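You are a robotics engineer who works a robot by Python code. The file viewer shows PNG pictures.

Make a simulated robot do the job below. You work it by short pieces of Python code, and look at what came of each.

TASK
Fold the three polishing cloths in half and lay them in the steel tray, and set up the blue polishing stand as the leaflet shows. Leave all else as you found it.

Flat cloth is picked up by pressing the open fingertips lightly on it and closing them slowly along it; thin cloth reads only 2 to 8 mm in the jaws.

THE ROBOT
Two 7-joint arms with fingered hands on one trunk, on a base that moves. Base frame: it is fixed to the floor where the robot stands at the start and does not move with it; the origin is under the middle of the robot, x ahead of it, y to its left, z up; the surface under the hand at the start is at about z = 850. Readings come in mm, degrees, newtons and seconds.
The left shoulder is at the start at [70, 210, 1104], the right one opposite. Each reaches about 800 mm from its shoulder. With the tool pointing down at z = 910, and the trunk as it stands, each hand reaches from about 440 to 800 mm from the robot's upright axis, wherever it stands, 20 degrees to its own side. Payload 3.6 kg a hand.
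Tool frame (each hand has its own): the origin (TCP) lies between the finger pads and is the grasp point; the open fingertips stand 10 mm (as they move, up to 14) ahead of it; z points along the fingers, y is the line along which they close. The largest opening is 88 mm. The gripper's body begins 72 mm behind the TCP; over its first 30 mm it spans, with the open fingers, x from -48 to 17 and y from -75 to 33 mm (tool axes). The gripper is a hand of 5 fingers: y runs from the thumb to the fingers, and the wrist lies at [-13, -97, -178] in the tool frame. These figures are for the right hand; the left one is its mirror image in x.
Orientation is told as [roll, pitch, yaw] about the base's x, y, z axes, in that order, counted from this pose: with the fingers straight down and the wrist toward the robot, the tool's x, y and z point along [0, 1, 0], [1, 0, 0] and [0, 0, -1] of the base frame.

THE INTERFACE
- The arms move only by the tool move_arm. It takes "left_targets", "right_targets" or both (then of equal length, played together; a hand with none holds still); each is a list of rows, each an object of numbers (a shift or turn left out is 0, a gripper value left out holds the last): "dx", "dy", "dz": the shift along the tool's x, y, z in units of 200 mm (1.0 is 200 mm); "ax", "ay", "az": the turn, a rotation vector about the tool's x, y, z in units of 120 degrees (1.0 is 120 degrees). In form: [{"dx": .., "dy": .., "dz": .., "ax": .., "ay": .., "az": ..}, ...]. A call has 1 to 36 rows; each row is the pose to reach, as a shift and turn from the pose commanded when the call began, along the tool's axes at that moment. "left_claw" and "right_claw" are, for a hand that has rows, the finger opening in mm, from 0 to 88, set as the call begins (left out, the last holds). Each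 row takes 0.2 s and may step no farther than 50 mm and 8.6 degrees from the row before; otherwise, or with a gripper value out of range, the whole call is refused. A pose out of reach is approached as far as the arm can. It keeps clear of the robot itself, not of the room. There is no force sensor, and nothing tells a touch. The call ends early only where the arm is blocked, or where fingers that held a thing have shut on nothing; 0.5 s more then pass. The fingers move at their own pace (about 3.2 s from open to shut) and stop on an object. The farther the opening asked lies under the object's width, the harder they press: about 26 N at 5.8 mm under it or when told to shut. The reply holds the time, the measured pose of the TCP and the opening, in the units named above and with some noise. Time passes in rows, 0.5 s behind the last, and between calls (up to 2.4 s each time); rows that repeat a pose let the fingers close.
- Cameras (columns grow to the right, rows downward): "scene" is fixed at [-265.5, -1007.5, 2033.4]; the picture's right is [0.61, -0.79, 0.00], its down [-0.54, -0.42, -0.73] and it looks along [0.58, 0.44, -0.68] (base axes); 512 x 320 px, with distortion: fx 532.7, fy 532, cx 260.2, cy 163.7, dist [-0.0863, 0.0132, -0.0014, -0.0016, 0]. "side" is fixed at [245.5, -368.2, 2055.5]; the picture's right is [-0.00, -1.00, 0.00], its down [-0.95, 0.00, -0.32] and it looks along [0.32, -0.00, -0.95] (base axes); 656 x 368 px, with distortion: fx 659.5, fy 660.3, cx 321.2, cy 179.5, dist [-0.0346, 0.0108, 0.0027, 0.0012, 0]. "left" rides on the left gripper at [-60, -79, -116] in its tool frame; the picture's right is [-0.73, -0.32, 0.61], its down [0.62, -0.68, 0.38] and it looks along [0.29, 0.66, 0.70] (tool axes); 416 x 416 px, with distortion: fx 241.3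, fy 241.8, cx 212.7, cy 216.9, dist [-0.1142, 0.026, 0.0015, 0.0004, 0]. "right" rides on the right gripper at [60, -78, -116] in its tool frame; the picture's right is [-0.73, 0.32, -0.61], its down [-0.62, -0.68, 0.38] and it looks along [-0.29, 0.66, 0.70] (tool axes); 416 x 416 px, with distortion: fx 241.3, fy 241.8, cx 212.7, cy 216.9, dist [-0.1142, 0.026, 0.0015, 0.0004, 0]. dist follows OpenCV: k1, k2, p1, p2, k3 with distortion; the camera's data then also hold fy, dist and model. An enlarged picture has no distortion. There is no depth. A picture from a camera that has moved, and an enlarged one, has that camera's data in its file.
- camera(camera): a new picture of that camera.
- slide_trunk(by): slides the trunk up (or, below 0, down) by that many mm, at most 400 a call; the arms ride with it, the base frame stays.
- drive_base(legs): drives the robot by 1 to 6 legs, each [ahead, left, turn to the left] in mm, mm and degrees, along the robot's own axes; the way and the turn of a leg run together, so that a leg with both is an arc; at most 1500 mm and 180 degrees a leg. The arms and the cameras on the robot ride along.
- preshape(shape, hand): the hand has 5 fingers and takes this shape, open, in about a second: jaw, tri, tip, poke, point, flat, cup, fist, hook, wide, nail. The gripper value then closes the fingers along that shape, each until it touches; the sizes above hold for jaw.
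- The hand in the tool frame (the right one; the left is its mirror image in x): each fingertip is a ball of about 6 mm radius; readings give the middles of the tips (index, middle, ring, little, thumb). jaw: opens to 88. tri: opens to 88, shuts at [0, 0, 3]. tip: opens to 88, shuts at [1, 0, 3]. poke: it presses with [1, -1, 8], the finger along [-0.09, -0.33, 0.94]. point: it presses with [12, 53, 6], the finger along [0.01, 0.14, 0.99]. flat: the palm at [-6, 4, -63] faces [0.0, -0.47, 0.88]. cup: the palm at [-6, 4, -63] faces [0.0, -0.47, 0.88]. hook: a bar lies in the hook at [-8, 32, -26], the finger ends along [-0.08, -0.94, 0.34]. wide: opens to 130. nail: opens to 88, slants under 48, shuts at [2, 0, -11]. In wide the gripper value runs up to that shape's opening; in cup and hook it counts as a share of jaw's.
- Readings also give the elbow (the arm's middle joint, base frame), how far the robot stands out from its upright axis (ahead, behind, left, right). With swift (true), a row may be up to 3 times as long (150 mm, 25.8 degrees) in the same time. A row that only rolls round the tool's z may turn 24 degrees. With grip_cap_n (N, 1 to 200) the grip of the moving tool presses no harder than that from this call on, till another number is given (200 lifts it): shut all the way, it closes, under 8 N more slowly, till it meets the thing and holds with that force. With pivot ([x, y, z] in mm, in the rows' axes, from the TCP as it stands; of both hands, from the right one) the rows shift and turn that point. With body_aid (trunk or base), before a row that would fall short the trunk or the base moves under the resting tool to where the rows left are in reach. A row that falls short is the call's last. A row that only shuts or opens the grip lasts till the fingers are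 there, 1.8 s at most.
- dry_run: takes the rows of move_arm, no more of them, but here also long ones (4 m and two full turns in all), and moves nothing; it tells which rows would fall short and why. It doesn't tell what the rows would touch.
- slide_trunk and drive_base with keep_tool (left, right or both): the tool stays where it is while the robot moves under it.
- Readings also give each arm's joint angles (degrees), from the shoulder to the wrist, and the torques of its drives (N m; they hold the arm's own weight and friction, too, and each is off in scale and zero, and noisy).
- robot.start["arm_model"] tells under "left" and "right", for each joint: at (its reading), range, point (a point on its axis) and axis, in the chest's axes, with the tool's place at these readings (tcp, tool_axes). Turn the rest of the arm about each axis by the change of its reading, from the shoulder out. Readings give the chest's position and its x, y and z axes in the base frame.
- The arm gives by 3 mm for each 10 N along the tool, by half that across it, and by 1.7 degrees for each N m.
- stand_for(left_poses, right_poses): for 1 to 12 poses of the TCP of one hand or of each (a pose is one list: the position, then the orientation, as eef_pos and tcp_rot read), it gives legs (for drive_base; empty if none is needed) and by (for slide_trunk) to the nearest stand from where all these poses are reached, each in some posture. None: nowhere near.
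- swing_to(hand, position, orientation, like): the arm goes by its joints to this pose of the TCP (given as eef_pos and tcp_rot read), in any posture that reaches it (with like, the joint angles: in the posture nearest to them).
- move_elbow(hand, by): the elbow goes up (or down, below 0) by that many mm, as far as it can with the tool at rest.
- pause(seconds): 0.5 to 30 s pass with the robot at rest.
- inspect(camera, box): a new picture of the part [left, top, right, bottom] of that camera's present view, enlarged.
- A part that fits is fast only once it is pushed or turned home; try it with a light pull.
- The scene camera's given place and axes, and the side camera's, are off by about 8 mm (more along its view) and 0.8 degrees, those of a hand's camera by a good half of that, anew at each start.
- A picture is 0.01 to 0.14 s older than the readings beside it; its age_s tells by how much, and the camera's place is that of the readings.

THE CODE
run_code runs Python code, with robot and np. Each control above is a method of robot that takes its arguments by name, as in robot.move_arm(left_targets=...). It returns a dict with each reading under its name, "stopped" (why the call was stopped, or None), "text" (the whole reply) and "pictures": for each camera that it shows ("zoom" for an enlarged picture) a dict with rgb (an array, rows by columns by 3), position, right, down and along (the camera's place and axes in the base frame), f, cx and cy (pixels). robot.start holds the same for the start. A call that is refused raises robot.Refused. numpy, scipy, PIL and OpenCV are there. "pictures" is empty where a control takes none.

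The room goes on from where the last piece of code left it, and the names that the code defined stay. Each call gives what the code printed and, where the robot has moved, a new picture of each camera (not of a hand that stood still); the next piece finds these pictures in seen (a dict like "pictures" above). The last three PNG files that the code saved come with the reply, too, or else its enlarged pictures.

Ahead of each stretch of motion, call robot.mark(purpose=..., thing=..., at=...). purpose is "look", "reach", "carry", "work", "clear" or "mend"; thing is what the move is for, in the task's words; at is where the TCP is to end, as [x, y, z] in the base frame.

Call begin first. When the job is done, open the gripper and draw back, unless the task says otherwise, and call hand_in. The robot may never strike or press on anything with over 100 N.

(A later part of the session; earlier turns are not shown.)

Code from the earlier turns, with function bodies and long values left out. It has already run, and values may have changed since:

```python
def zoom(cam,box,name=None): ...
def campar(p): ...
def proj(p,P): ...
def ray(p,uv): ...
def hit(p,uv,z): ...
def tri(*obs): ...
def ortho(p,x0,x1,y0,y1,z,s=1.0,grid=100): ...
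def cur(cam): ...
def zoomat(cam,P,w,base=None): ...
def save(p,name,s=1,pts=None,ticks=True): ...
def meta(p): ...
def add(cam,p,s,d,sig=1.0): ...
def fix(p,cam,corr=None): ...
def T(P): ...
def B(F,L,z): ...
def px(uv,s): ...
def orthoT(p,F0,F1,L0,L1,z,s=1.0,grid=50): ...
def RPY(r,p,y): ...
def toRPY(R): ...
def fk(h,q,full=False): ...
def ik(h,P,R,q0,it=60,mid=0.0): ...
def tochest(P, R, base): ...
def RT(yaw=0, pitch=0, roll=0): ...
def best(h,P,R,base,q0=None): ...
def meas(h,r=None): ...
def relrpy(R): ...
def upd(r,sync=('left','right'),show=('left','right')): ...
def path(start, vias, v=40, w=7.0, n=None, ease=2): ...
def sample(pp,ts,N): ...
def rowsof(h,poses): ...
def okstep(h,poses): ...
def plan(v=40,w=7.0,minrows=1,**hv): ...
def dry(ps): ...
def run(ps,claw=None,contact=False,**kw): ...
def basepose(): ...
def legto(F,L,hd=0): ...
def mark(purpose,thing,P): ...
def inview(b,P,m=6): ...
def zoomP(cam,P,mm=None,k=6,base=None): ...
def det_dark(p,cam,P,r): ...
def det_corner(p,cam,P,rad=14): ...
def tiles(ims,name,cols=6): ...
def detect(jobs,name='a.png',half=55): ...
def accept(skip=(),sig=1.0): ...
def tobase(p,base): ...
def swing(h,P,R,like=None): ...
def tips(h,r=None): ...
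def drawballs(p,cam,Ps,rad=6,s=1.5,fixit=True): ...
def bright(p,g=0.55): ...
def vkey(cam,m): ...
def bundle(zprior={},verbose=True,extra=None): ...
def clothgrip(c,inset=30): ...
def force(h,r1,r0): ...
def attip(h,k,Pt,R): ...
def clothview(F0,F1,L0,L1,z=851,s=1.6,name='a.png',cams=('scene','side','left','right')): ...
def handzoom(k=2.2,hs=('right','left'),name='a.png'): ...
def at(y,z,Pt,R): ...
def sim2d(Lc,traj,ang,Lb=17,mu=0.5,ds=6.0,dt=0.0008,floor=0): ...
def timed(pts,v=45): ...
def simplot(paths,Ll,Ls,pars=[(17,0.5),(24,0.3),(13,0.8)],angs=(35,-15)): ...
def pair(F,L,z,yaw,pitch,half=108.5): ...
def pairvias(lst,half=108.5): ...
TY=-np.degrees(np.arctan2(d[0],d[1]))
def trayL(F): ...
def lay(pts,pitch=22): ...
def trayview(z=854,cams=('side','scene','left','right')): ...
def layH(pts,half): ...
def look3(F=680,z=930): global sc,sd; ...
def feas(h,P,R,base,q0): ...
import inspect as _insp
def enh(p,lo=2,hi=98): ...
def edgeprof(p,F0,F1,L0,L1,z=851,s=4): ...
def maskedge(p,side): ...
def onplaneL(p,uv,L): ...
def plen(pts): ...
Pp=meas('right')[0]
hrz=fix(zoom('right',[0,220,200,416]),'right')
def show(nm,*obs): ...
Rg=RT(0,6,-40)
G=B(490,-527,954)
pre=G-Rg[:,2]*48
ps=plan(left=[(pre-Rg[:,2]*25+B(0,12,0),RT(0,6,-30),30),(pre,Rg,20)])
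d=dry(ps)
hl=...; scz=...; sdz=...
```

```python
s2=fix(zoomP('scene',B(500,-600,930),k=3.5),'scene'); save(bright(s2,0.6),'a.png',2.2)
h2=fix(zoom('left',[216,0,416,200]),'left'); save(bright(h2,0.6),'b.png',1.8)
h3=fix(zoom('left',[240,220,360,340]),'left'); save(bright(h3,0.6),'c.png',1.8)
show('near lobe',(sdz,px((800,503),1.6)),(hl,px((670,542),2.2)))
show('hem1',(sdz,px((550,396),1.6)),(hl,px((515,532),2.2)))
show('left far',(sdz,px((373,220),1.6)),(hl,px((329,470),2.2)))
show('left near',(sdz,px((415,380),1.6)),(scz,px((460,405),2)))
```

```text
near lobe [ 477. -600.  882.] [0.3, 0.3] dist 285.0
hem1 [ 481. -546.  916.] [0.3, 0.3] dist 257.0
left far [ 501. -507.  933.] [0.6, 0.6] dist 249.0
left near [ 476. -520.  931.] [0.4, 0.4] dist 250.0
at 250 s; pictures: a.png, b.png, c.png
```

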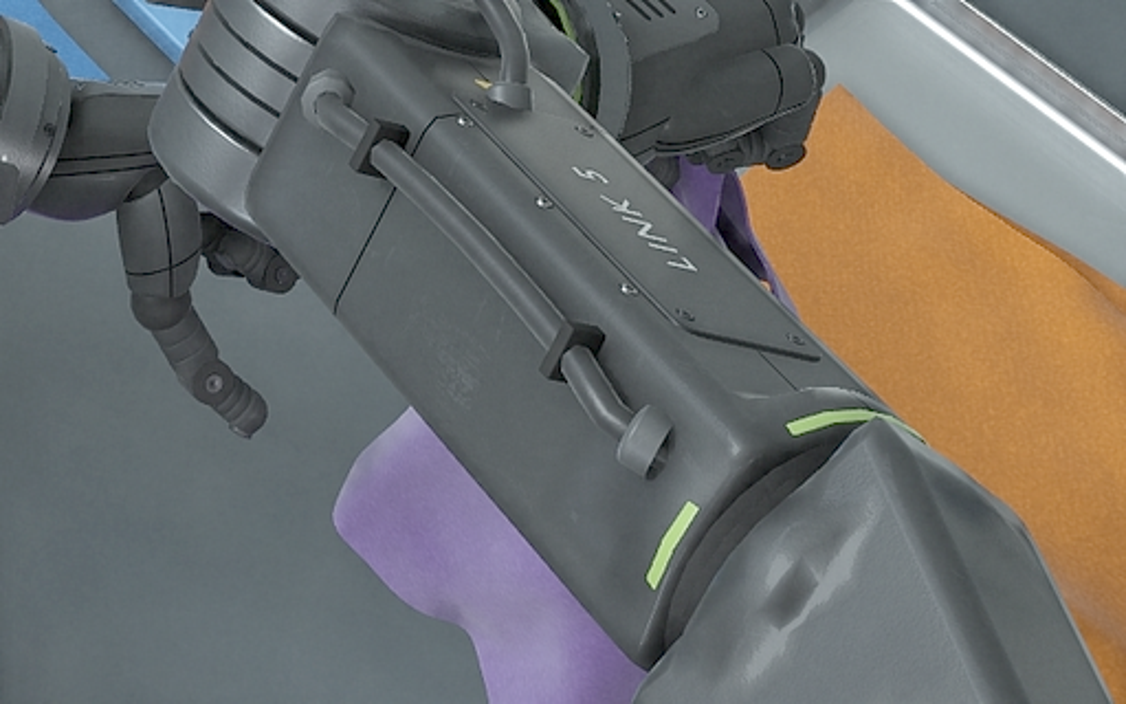

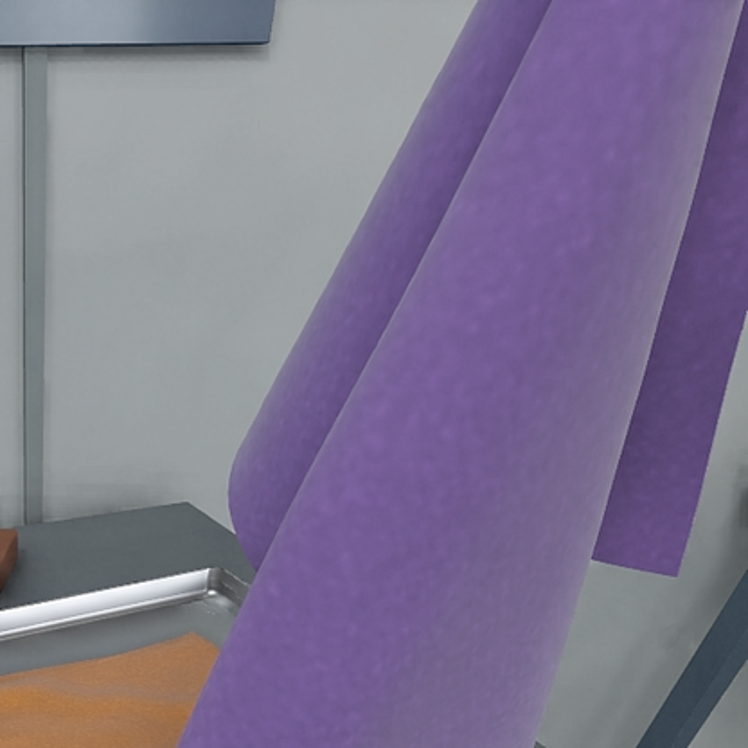

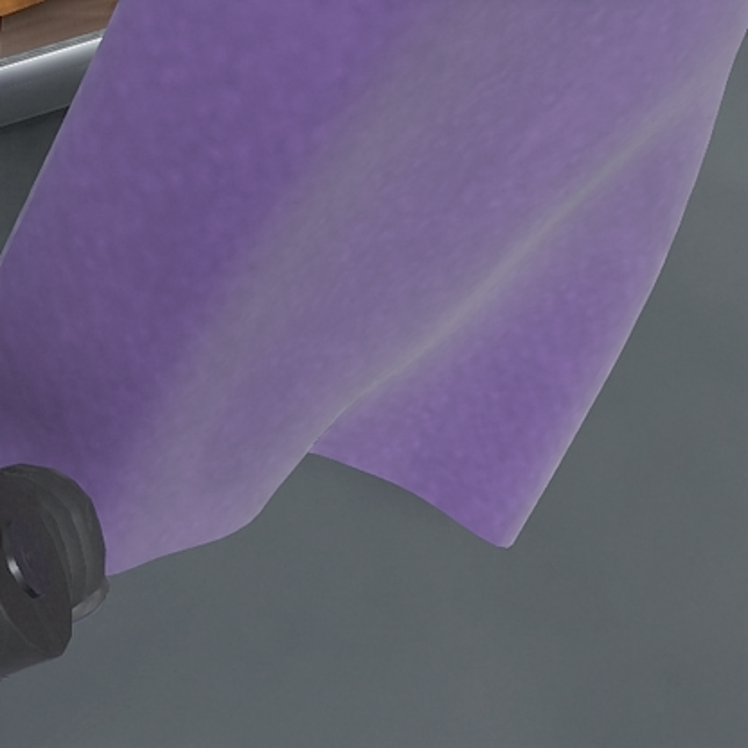

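```python
Rg=RT(-20,6,-40)
G=B(496.5,-528,953)
mark('mend','purple polishing cloth',G)
ps=plan(left=[(G-Rg[:,2]*26,Rg,14),(G,Rg,12)])
d=dry(ps)
if 'every row' in d['text']:
    r=run(ps)
    hl=fix(zoomP('left',G,k=2),'left'); save(bright(hl,0.6),'a.png',2,pts=[G])
    sdz=fix(zoomP('side',B(490,-530,960),k=6),'side'); save(bright(sdz,0.6),'b.png',1.6,pts=[G])
    scz=fix(zoomP('scene',B(490,-520,950),k=6),'scene'); save(bright(scz,0.6),'c.png',2,pts=[G])
```

```text
rows 7 ['every row is in reach']
  err left [ 0.2  0.4 -0.3]
t 252.5 stopped None base [  -0.4 -582.9] 0.6 chest 1184.7
  left [ 496.7 -527.6  952.7] ypr [-20.2   6.3 -39.9] open 44.9 q [87.0, 52.0, -108.0, 112.0, 69.0, -16.0, 62.0] elb [ 276. -146. 1164.] tq [8.45, -0.48, 8.68, 0.97, -0.16, 1.03, 0.11]
  >> ["left joints allow a turn about the tool's z of: [0.0, -150.0]"]
at 253 s; pictures: scene, left, side, a.png, b.png, c.png
```

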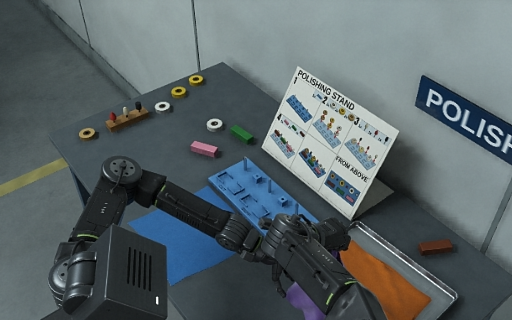

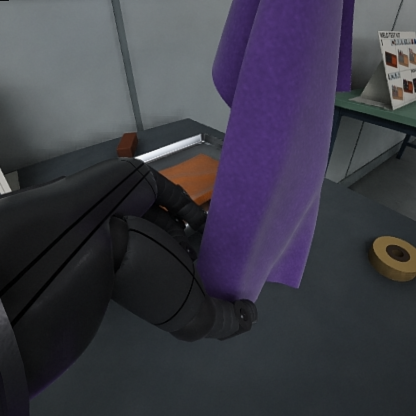

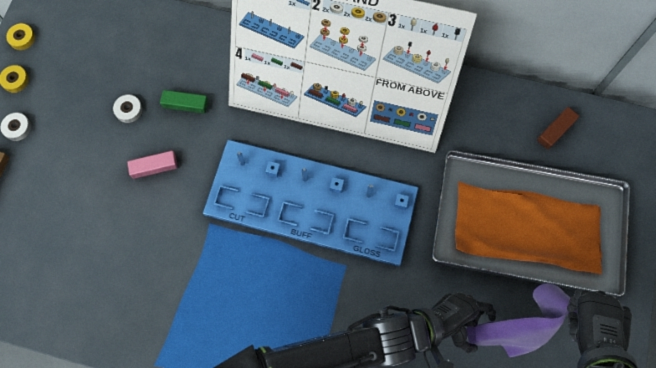

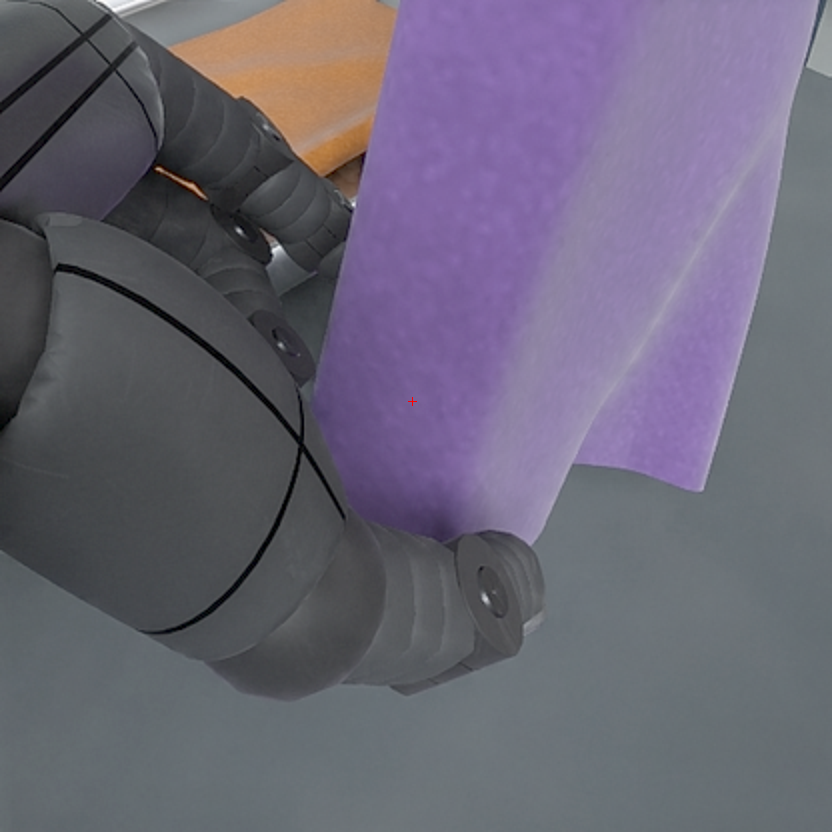

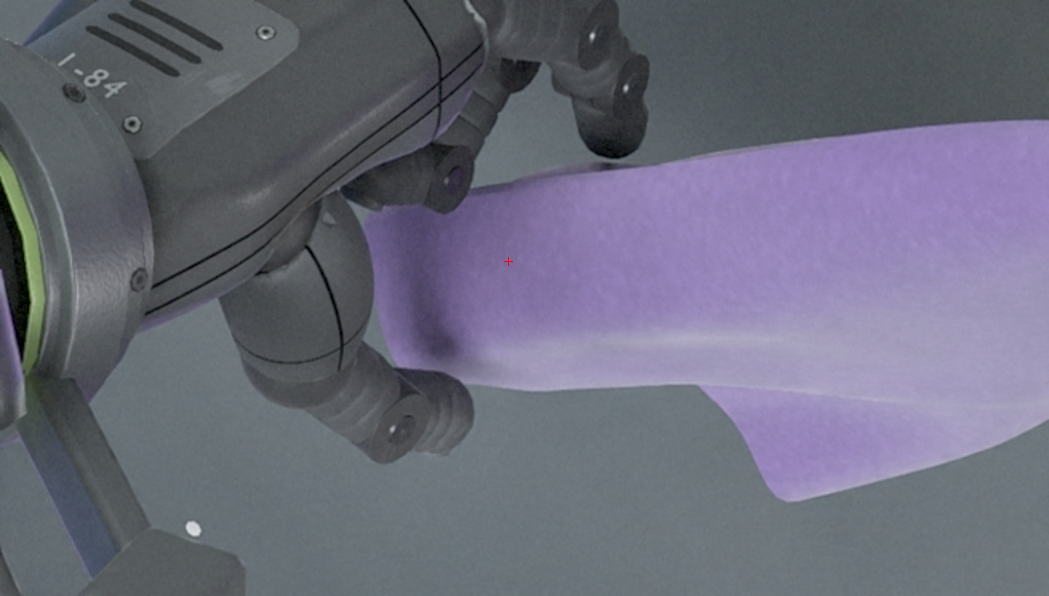

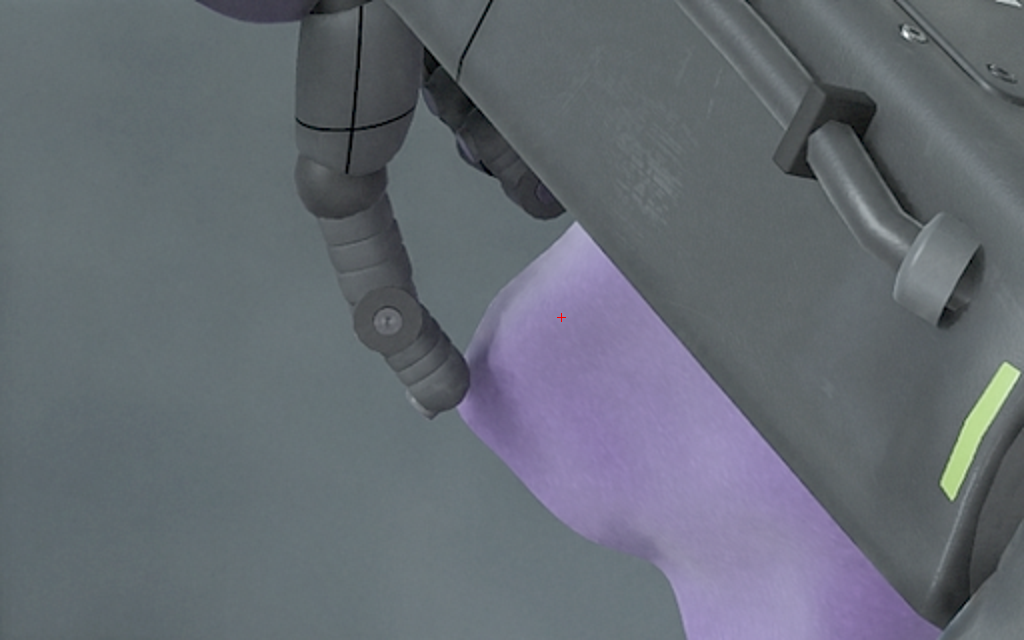

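```python
G2=B(495,-532.5,952)
ps={'left':[(G2,Rg)]*2}
r=run(ps,claw=0,grip_cap_n=15)
print(r['left_fingertips'])
hl=fix(zoomP('left',G2,k=2),'left'); save(bright(hl,0.6),'a.png',2)
sdz=fix(zoomP('side',B(490,-530,960),k=6),'side'); save(bright(sdz,0.6),'b.png',1.6)
scz=fix(zoomP('scene',B(490,-520,950),k=6),'scene'); save(bright(scz,0.6),'c.png',2)
```

```text
err left [-0.  -0.4 -0.1]
t 253.5 stopped None base [  -0.4 -582.9] 0.6 chest 1184.7
  left [ 495.  -532.9  951.9] ypr [-20.1   6.1 -40.1] open 23.2 q [85.0, 52.0, -106.0, 113.0, 66.0, -16.0, 65.0] elb [ 277. -147. 1160.] tq [8.8, -0.85, 8.55, 0.8, -0.14, 1.05, 0.03]
  >> ["left joints allow a turn about the tool's z of: [0.0, -150.0]"]
[[-0.1, 15.5, 4.2], [7.5, -2.9, -38.9], [21.3, -6.1, -44.8], [29.7, -7.0, -52.2], [0.3, -20.4, 1.8]]
at 255 s; pictures: scene, left, side, a.png, b.png, c.png
```

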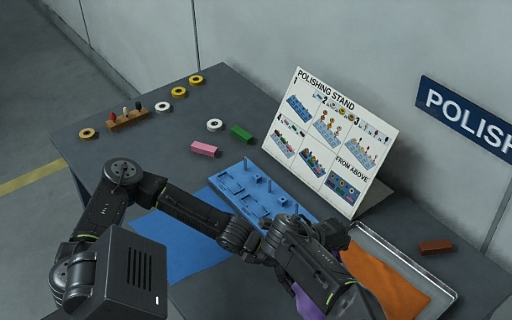

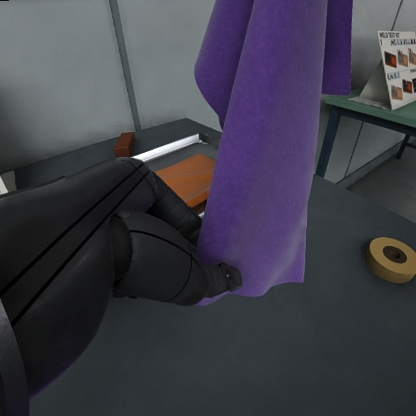

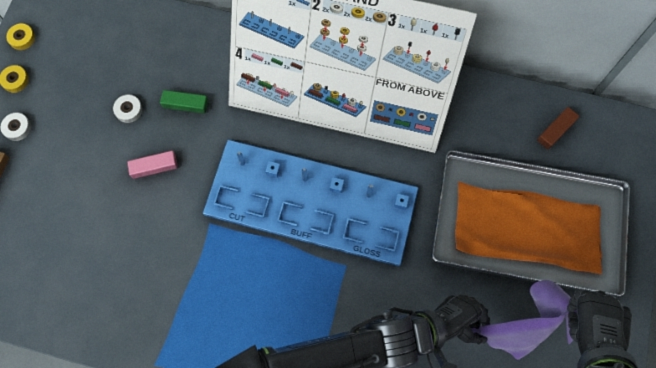

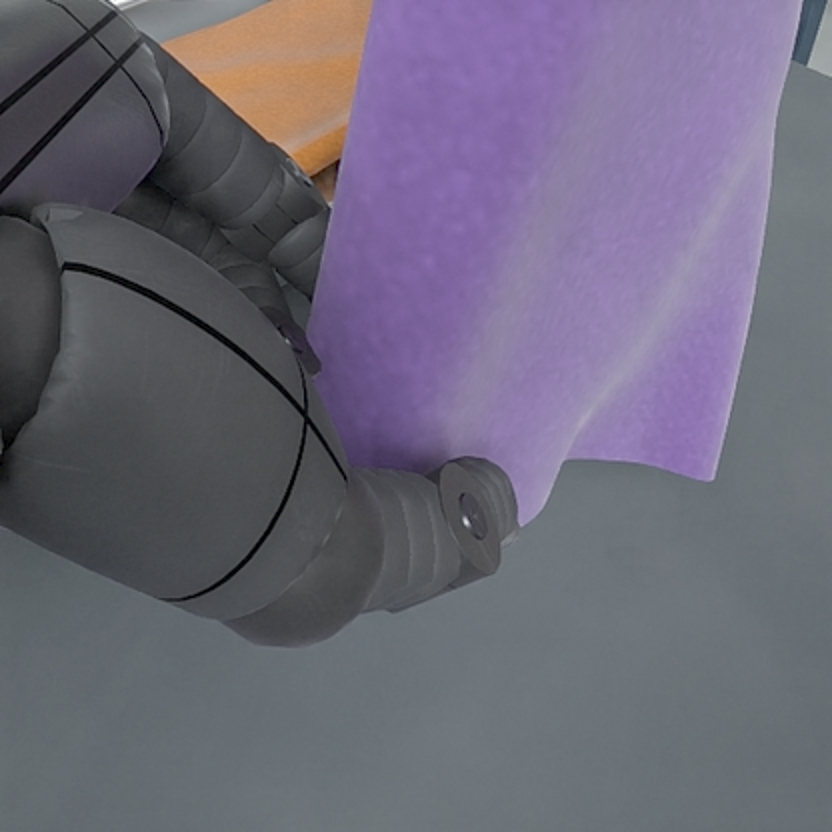

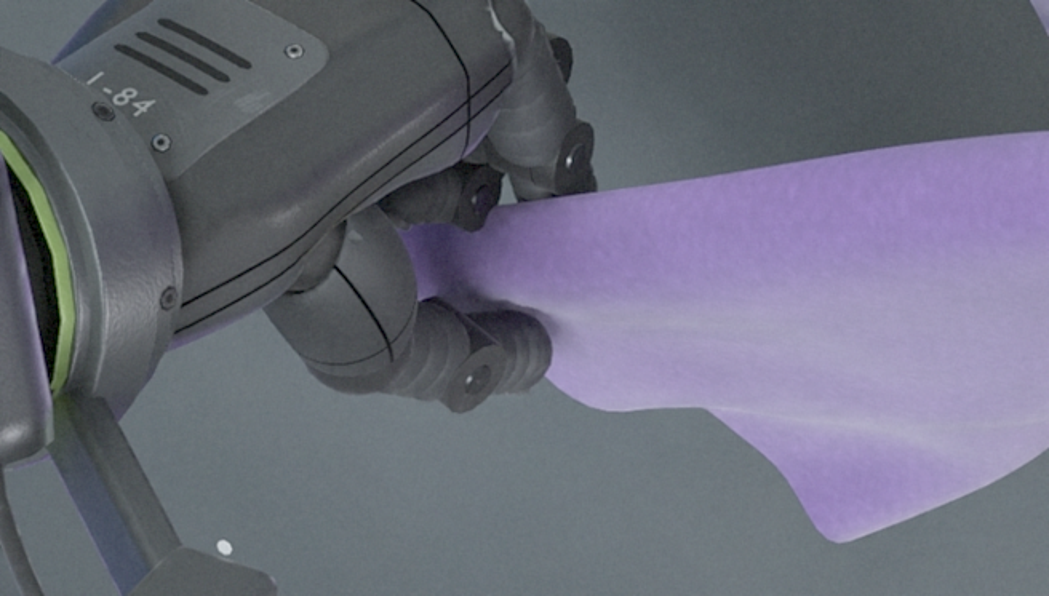

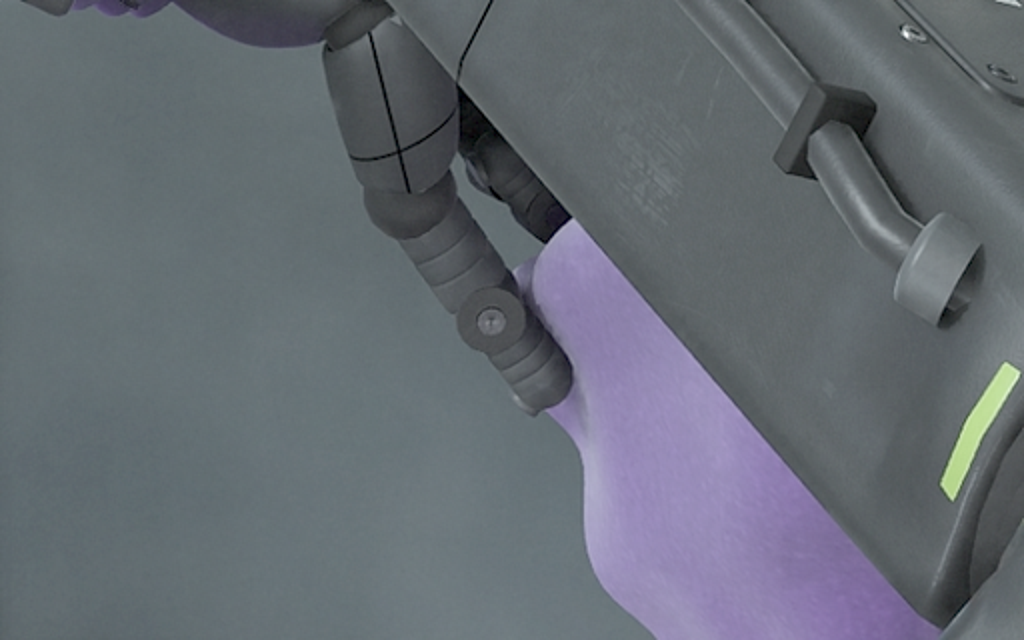

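```python
rr=robot.camera(camera='left'); print({k:rr[k] for k in rr if k.startswith('left_') and 'joint' not in k})
hl=fix(zoomP('left',G2,k=2),'left'); save(bright(hl,0.6),'a.png',2)
sdz=fix(zoomP('side',B(490,-530,960),k=6),'side'); save(bright(sdz,0.6),'b.png',1.6)
scz=fix(zoomP('scene',B(490,-520,950),k=6),'scene'); save(bright(scz,0.6),'c.png',2)
```

```text
{}
at 256 s; pictures: a.png, b.png, c.png
```

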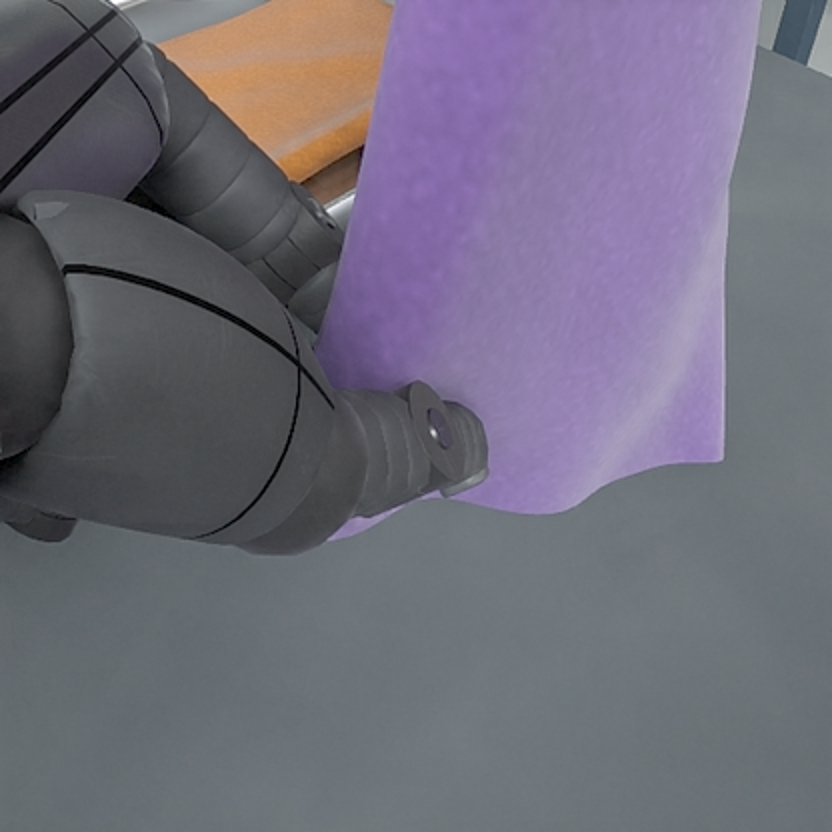

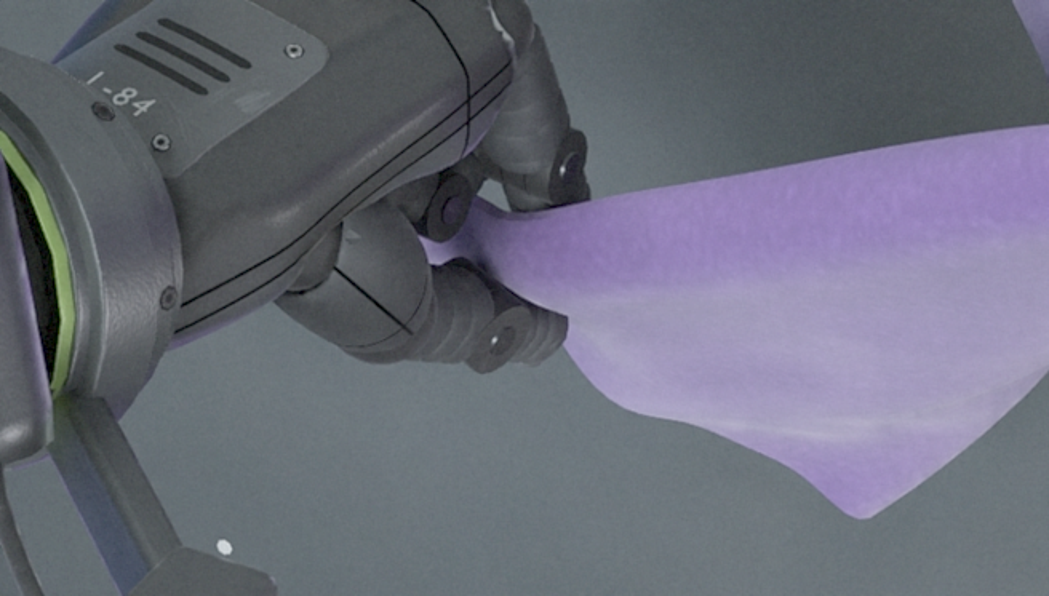

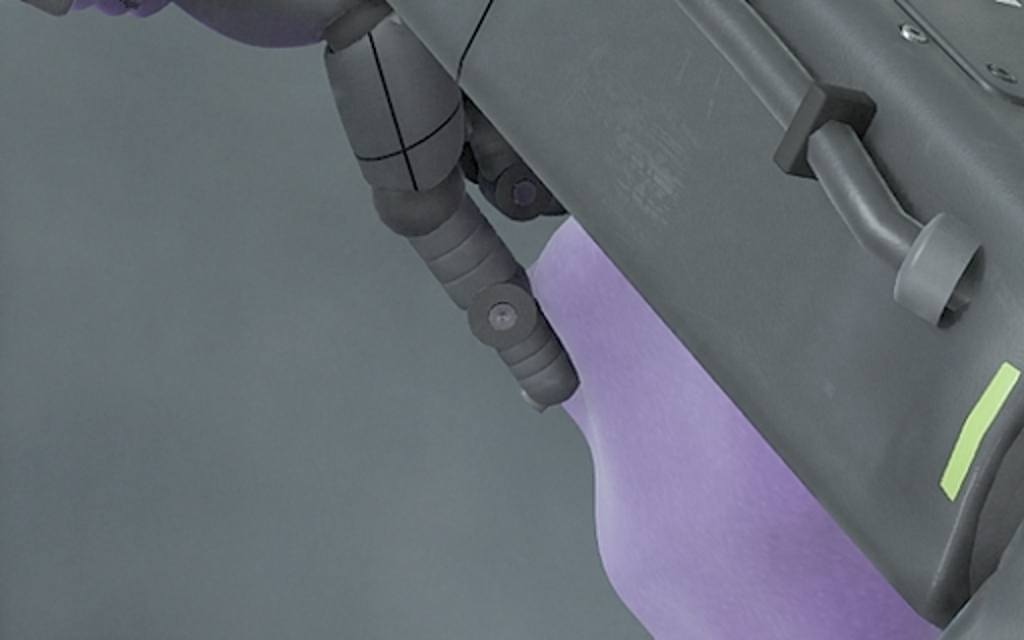

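```python
PLt=T(meas('left')[0]); PRt=T(meas('right')[0])
M0=(PLt+PRt)/2; M1=np.array([525,-560,1040.])
d0=PRt-PLt; el0=np.degrees(np.arctan2(d0[2],-d0[1])); dF0=d0[0]
vl=[];vr=[]
for s in(0.25,0.5,0.75,1.0):
    el=np.radians(el0*(1-s)); dF=dF0*(1-s); D=216; q=np.sqrt(D*D-dF*dF)
    dv=np.array([dF,-q*np.cos(el),q*np.sin(el)]); M=M0+(M1-M0)*s
    vl.append((B(*(M-dv/2)),RT(-20*(1-s),6+8*s,-40*(1-s)),16)); vr.append((B(*(M+dv/2)),RT(0,14),16))
mark('mend','purple polishing cloth',vr[-1][0])
ps=plan(left=vl,right=vr); d=dry(ps)
print([round(np.linalg.norm(a[0]-b[0])) for a,b in zip(ps['left'],ps['right'])])
if 'every row' in d['text']:
    r=run(ps)
    print(r['left_fingertips'],r['right_fingertips'])
```

```text
rows 11 ['every row is in reach']
[221, 217, 216, 216, 216, 216, 217, 216, 214, 215, 216]
  err left [-0.1 -0.2  0.5]
  err right [-0.1 -1.1  0.1]
t 259.3 stopped None base [  -0.4 -582.9] 0.6 chest 1183.6
  left [ 524.9 -452.2 1040.5] ypr [ 0.2 13.6  0. ] open 0.0 q [102.0, 47.0, -102.0, 126.0, 44.0, -76.0, 88.0] elb [ 292. -165. 1226.] tq [8.38, -2.1, 7.98, -0.53, -0.84, 0.1, 0.02]
  right [ 524.9 -669.1 1040.1] ypr [ 0.1 13.7 -0.2] open 2.8 q [122.0, 33.0, -124.0, 124.0, 49.0, -66.0, 106.0] elb [ 313. -937. 1315.] tq [12.16, -0.12, 4.94, -1.33, -0.49, -0.22, 0.02]
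  >> ["left joints allow a turn about the tool's z of: [160.0, -110.0]", "right joints allow a turn about the tool's z of: [110.0, -50.0]"]
[[-1.1, 3.2, 3.1], [7.1, -1.9, -49.3], [20.5, -3.8, -54.1], [30.1, -3.6, -59.3], [1.4, -8.0, 3.3]] [[2.6, 2.8, 1.7], [-7.1, -1.9, -49.1], [-20.7, -3.9, -55.4], [-31.5, -4.5, -58.6], [-0.9, -5.7, 1.7]]
at 259 s; pictures: scene, right, left, side
```

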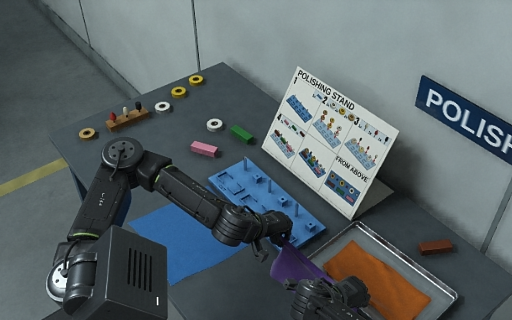

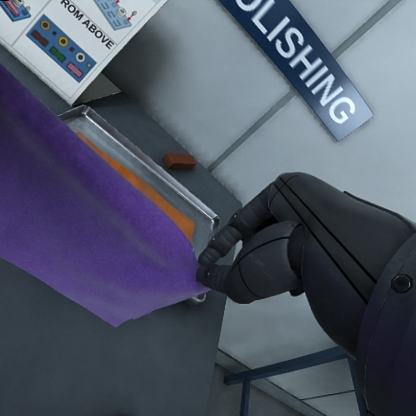

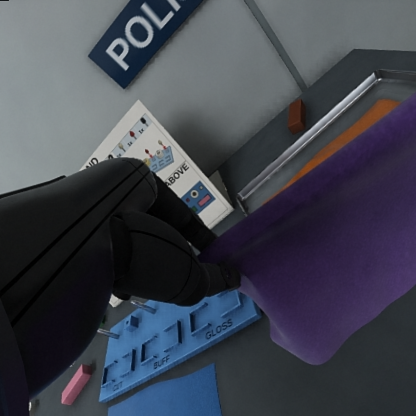

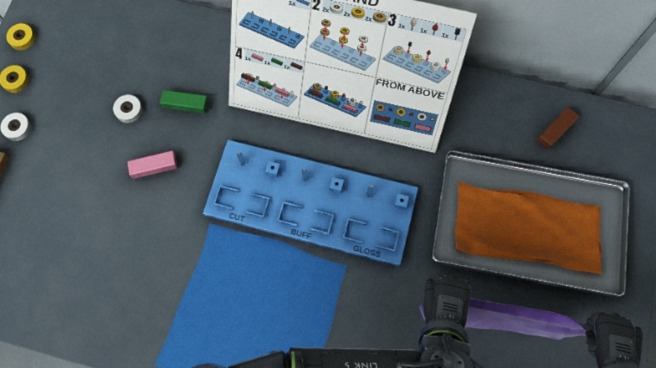

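```python
sc=fix(zoomP('scene',B(525,-560,960),k=3),'scene'); save(bright(sc,0.6),'b.png',2.2)
sd=fix(zoomP('side',B(525,-560,960),k=3),'side'); save(bright(sd,0.6),'c.png',1.8)
hl=fix(cur('left'),'left'); hr=fix(cur('right'),'right')
tiles([save(bright(h,0.7),None,1.5) for h in(hr,hl)],'a.png',2)
```

```text
at 260 s; pictures: b.png, c.png, a.png
```

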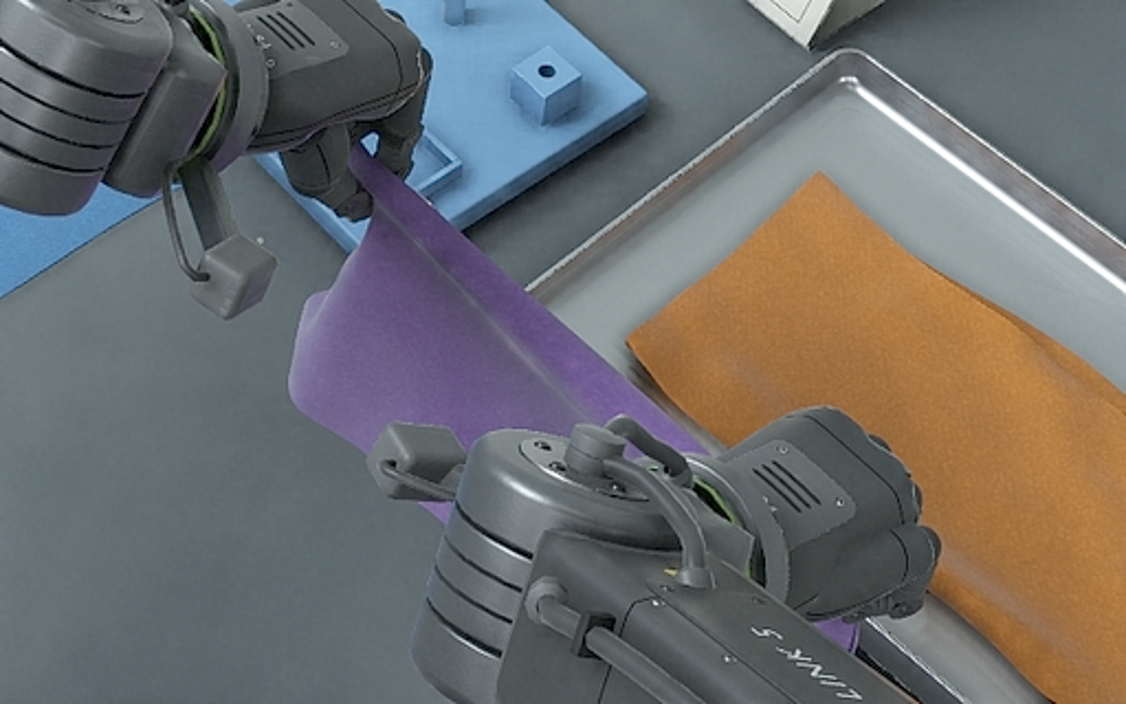

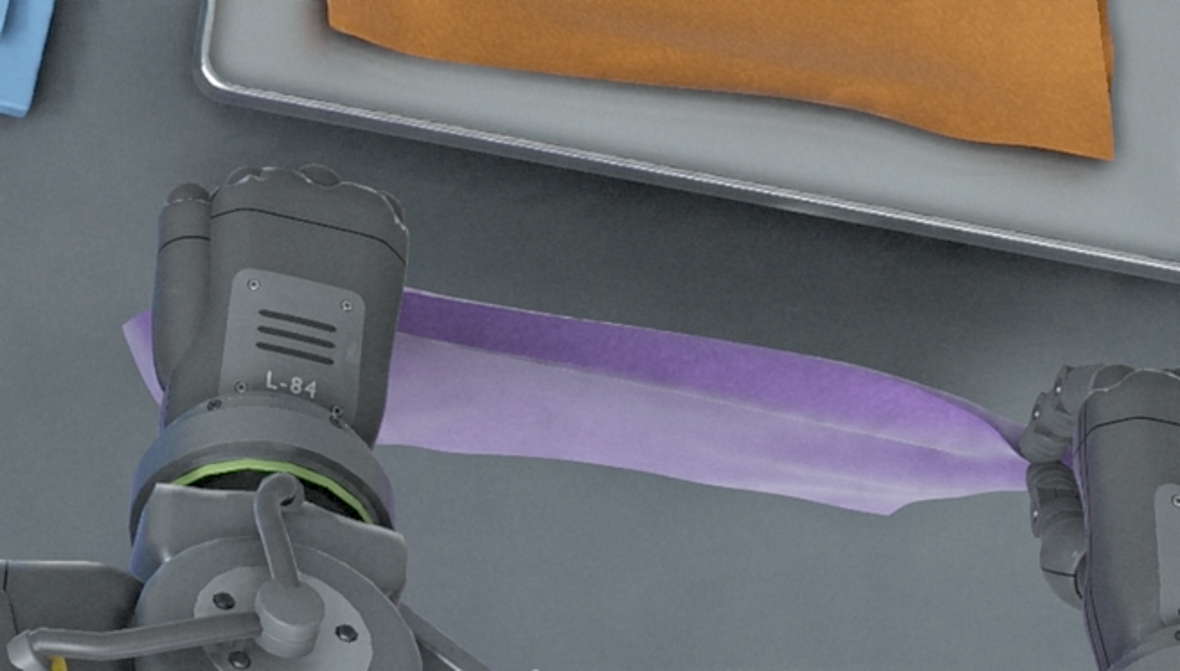

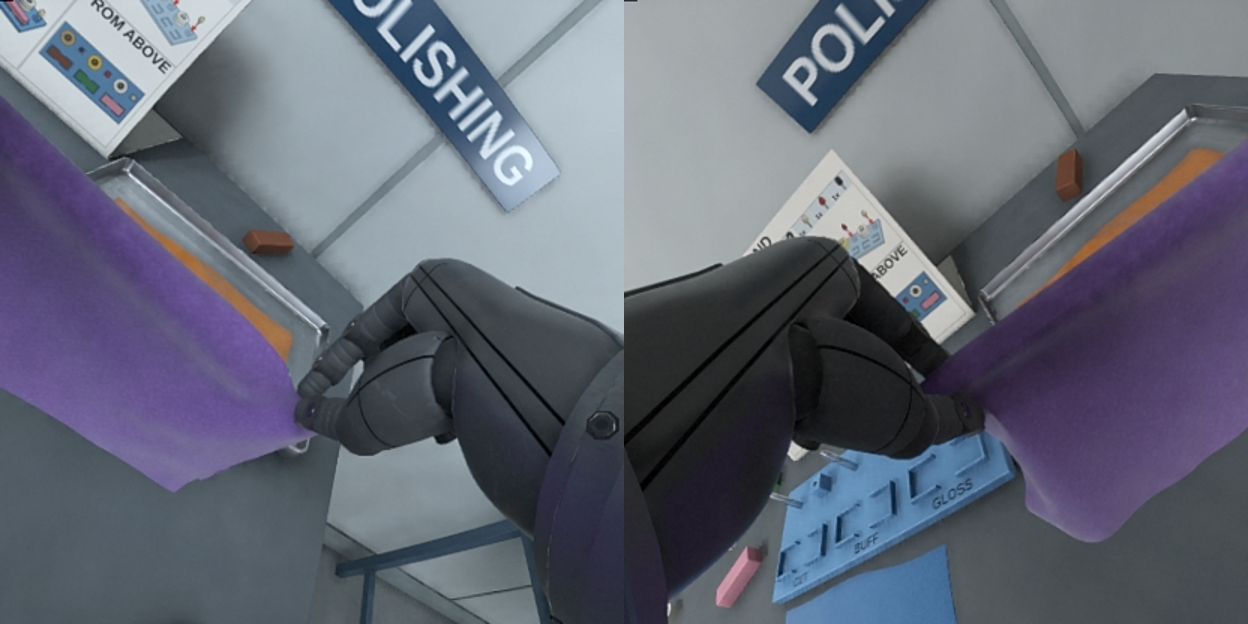

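```python
Pp=meas('left')[0]
show('NL corner',(sd,px((123,327),1.8)),(sc,px((307,297),2.2)),(hl,px((1030-624,507),1.5)))
show('NL bend',(sc,px((291,395),2.2)),(hl,px((1095-624,541),1.5)))
s3=fix(zoomP('scene',B(530,-450,950),k=6),'scene'); save(bright(s3,0.6),'a.png',2)
h3=fix(zoom('left',[225,260,365,400]),'left'); save(bright(h3,0.55),'b.png',1.8)
h4=fix(zoom('right',[80,220,230,370]),'right'); save(bright(h4,0.55),'c.png',1.8)
for Fh in(505,515,525):
    o=T(hr['position']); dd=T(hit(hr,px((175,490),1.5),800))-o; print('R corner if F',Fh,(o+(Fh-o[0])/dd[0]*dd).round(0))
Pp=meas('right')[0]
show('NR corner',(sd,px((890,514),1.8)),(hr,px((175,490),1.5)))
```

```text
NL corner [ 520. -420.  943.] [2.8, 2.1, 0.9] dist 102.0
NL bend [ 495. -442.  925.] [0.6, 0.6] dist 119.0
R corner if F 505 [ 505. -661.  940.]
R corner if F 515 [ 515. -667.  918.]
R corner if F 525 [ 525. -673.  895.]
NR corner [ 522. -672.  901.] [0.6, 0.6] dist 139.0
at 260 s; pictures: a.png, b.png, c.png
```

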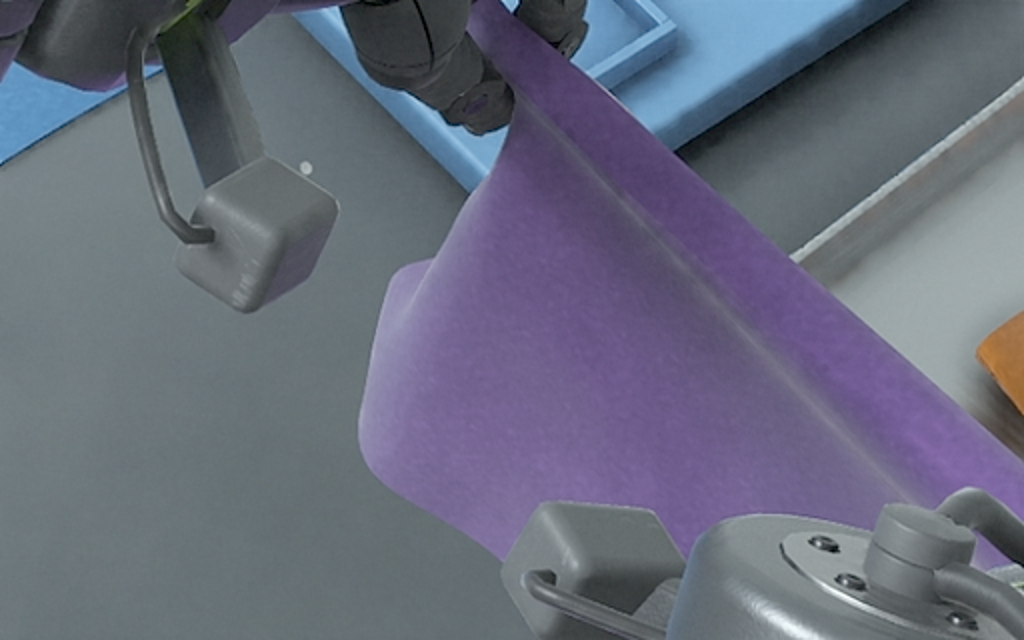

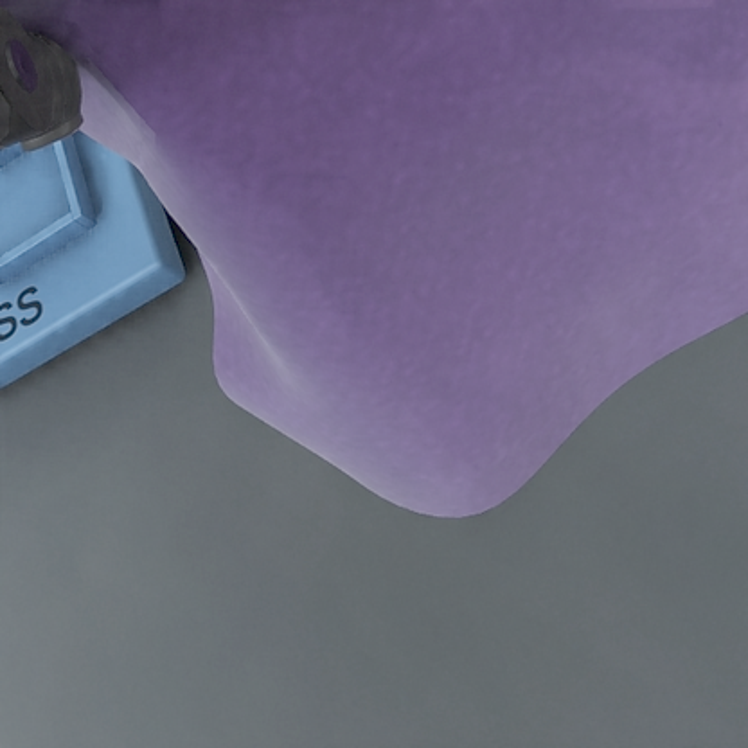

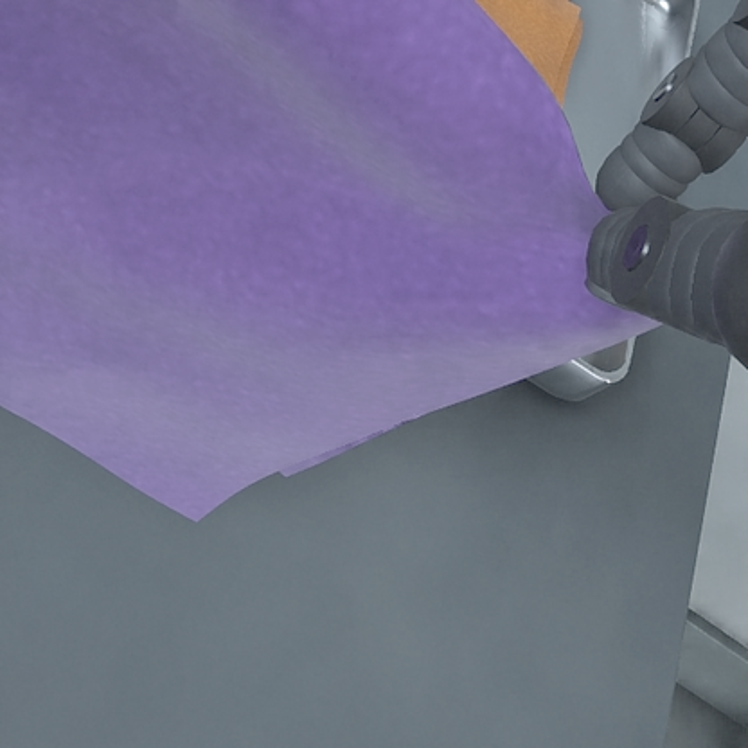

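```python
def pr2(F,z,pitch,rollL,half=109,dzL=0,dFL=0,dL=0,sp=25):
    p=pair(F,trayL(F)+dL,z,TY,pitch,half)
    return {'left':(p['left'][0]+B(dFL,0,dzL),RT(TY,pitch,rollL),sp),'right':(p['right'][0],p['right'][1],sp)}
def vias2(lst): return {h:[x[h] for x in lst] for h in('left','right')}
mark('carry','purple polishing cloth',pr2(770,1035,26,20)['right'][0])
ps=plan(**vias2([pr2(600,1044,18,10,dzL=-4,dL=32),pr2(690,1042,22,20,dzL=-8,dL=6),pr2(770,1035,26,20,dzL=-10,sp=20)]))
d=dry(ps)
print([round(np.linalg.norm(a[0]-b[0])) for a,b in zip(ps['left'],ps['right'])])
if 'every row' in d['text']:
    r=run(ps)
    print(r['left_fingertips'],r['right_fingertips'])
```

```text
rows 13 ['every row is in reach']
[217, 217, 218, 218, 218, 218, 218, 218, 218, 218, 218, 218, 218]
  err left [ 0.8 -1.   0.7]
  err right [-0.1  0.1  1.1]
t 264.1 stopped None base [  -0.4 -582.9] 0.6 chest 1184.7
  left [ 765.8 -496.8 1025.7] ypr [ 2.5 26.  20.2] open 0.0 q [96.0, 4.0, -115.0, 52.0, 40.0, -60.0, 74.0] elb [ 377. -378. 1206.] tq [12.14, -0.25, 5.61, -1.2, -0.84, 0.13, 0.04]
  right [ 774.9 -713.5 1036.1] ypr [ 2.6 26.2  0.2] open 0.8 q [104.0, 21.0, -123.0, 65.0, 45.0, -32.0, 84.0] elb [ 365. -878. 1239.] tq [16.69, -0.4, 5.01, -1.95, -0.41, 0.04, 0.08]
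  >> ["left joints allow a turn about the tool's z of: [50.0, -30.0]", "right joints allow a turn about the tool's z of: [70.0, -20.0]"]
[[-1.1, 3.2, 3.1], [7.1, -1.9, -49.3], [20.5, -3.8, -54.1], [30.1, -3.6, -59.3], [1.4, -8.0, 3.3]] [[2.7, 2.2, 1.5], [-7.1, -1.9, -49.1], [-20.7, -3.9, -55.4], [-31.5, -4.5, -58.6], [-1.4, -6.9, 1.4]]
at 264 s; pictures: scene, right, left, side
```

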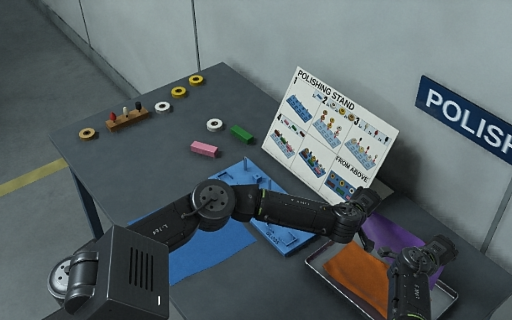

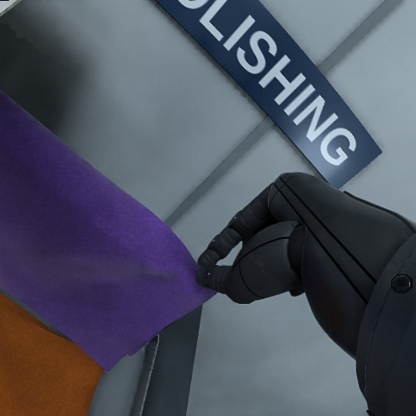

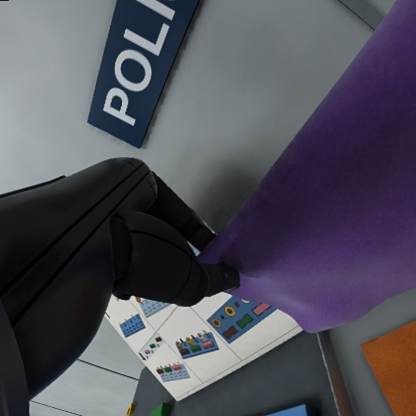

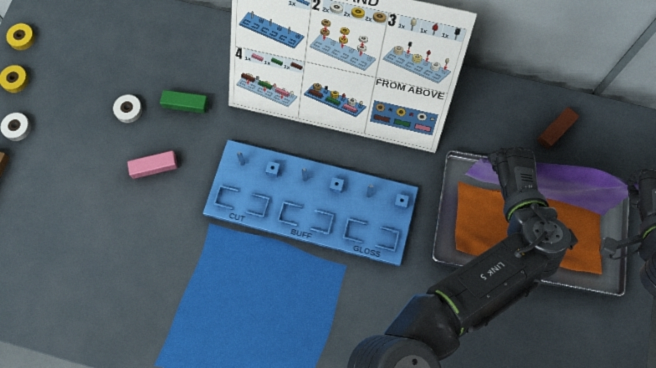

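```python
sc=fix(zoomP('scene',B(770,-580,950),k=3.2),'scene'); save(bright(sc,0.6),'b.png',2.2)
sd=fix(zoomP('side',B(770,-600,960),k=2.8),'side'); save(bright(sd,0.6),'c.png',1.8)
hl=fix(cur('left'),'left'); hr=fix(cur('right'),'right')
tiles([save(bright(h,0.7),None,1.5) for h in(hr,hl)],'a.png',2)
```

```text
at 265 s; pictures: b.png, c.png, a.png
```

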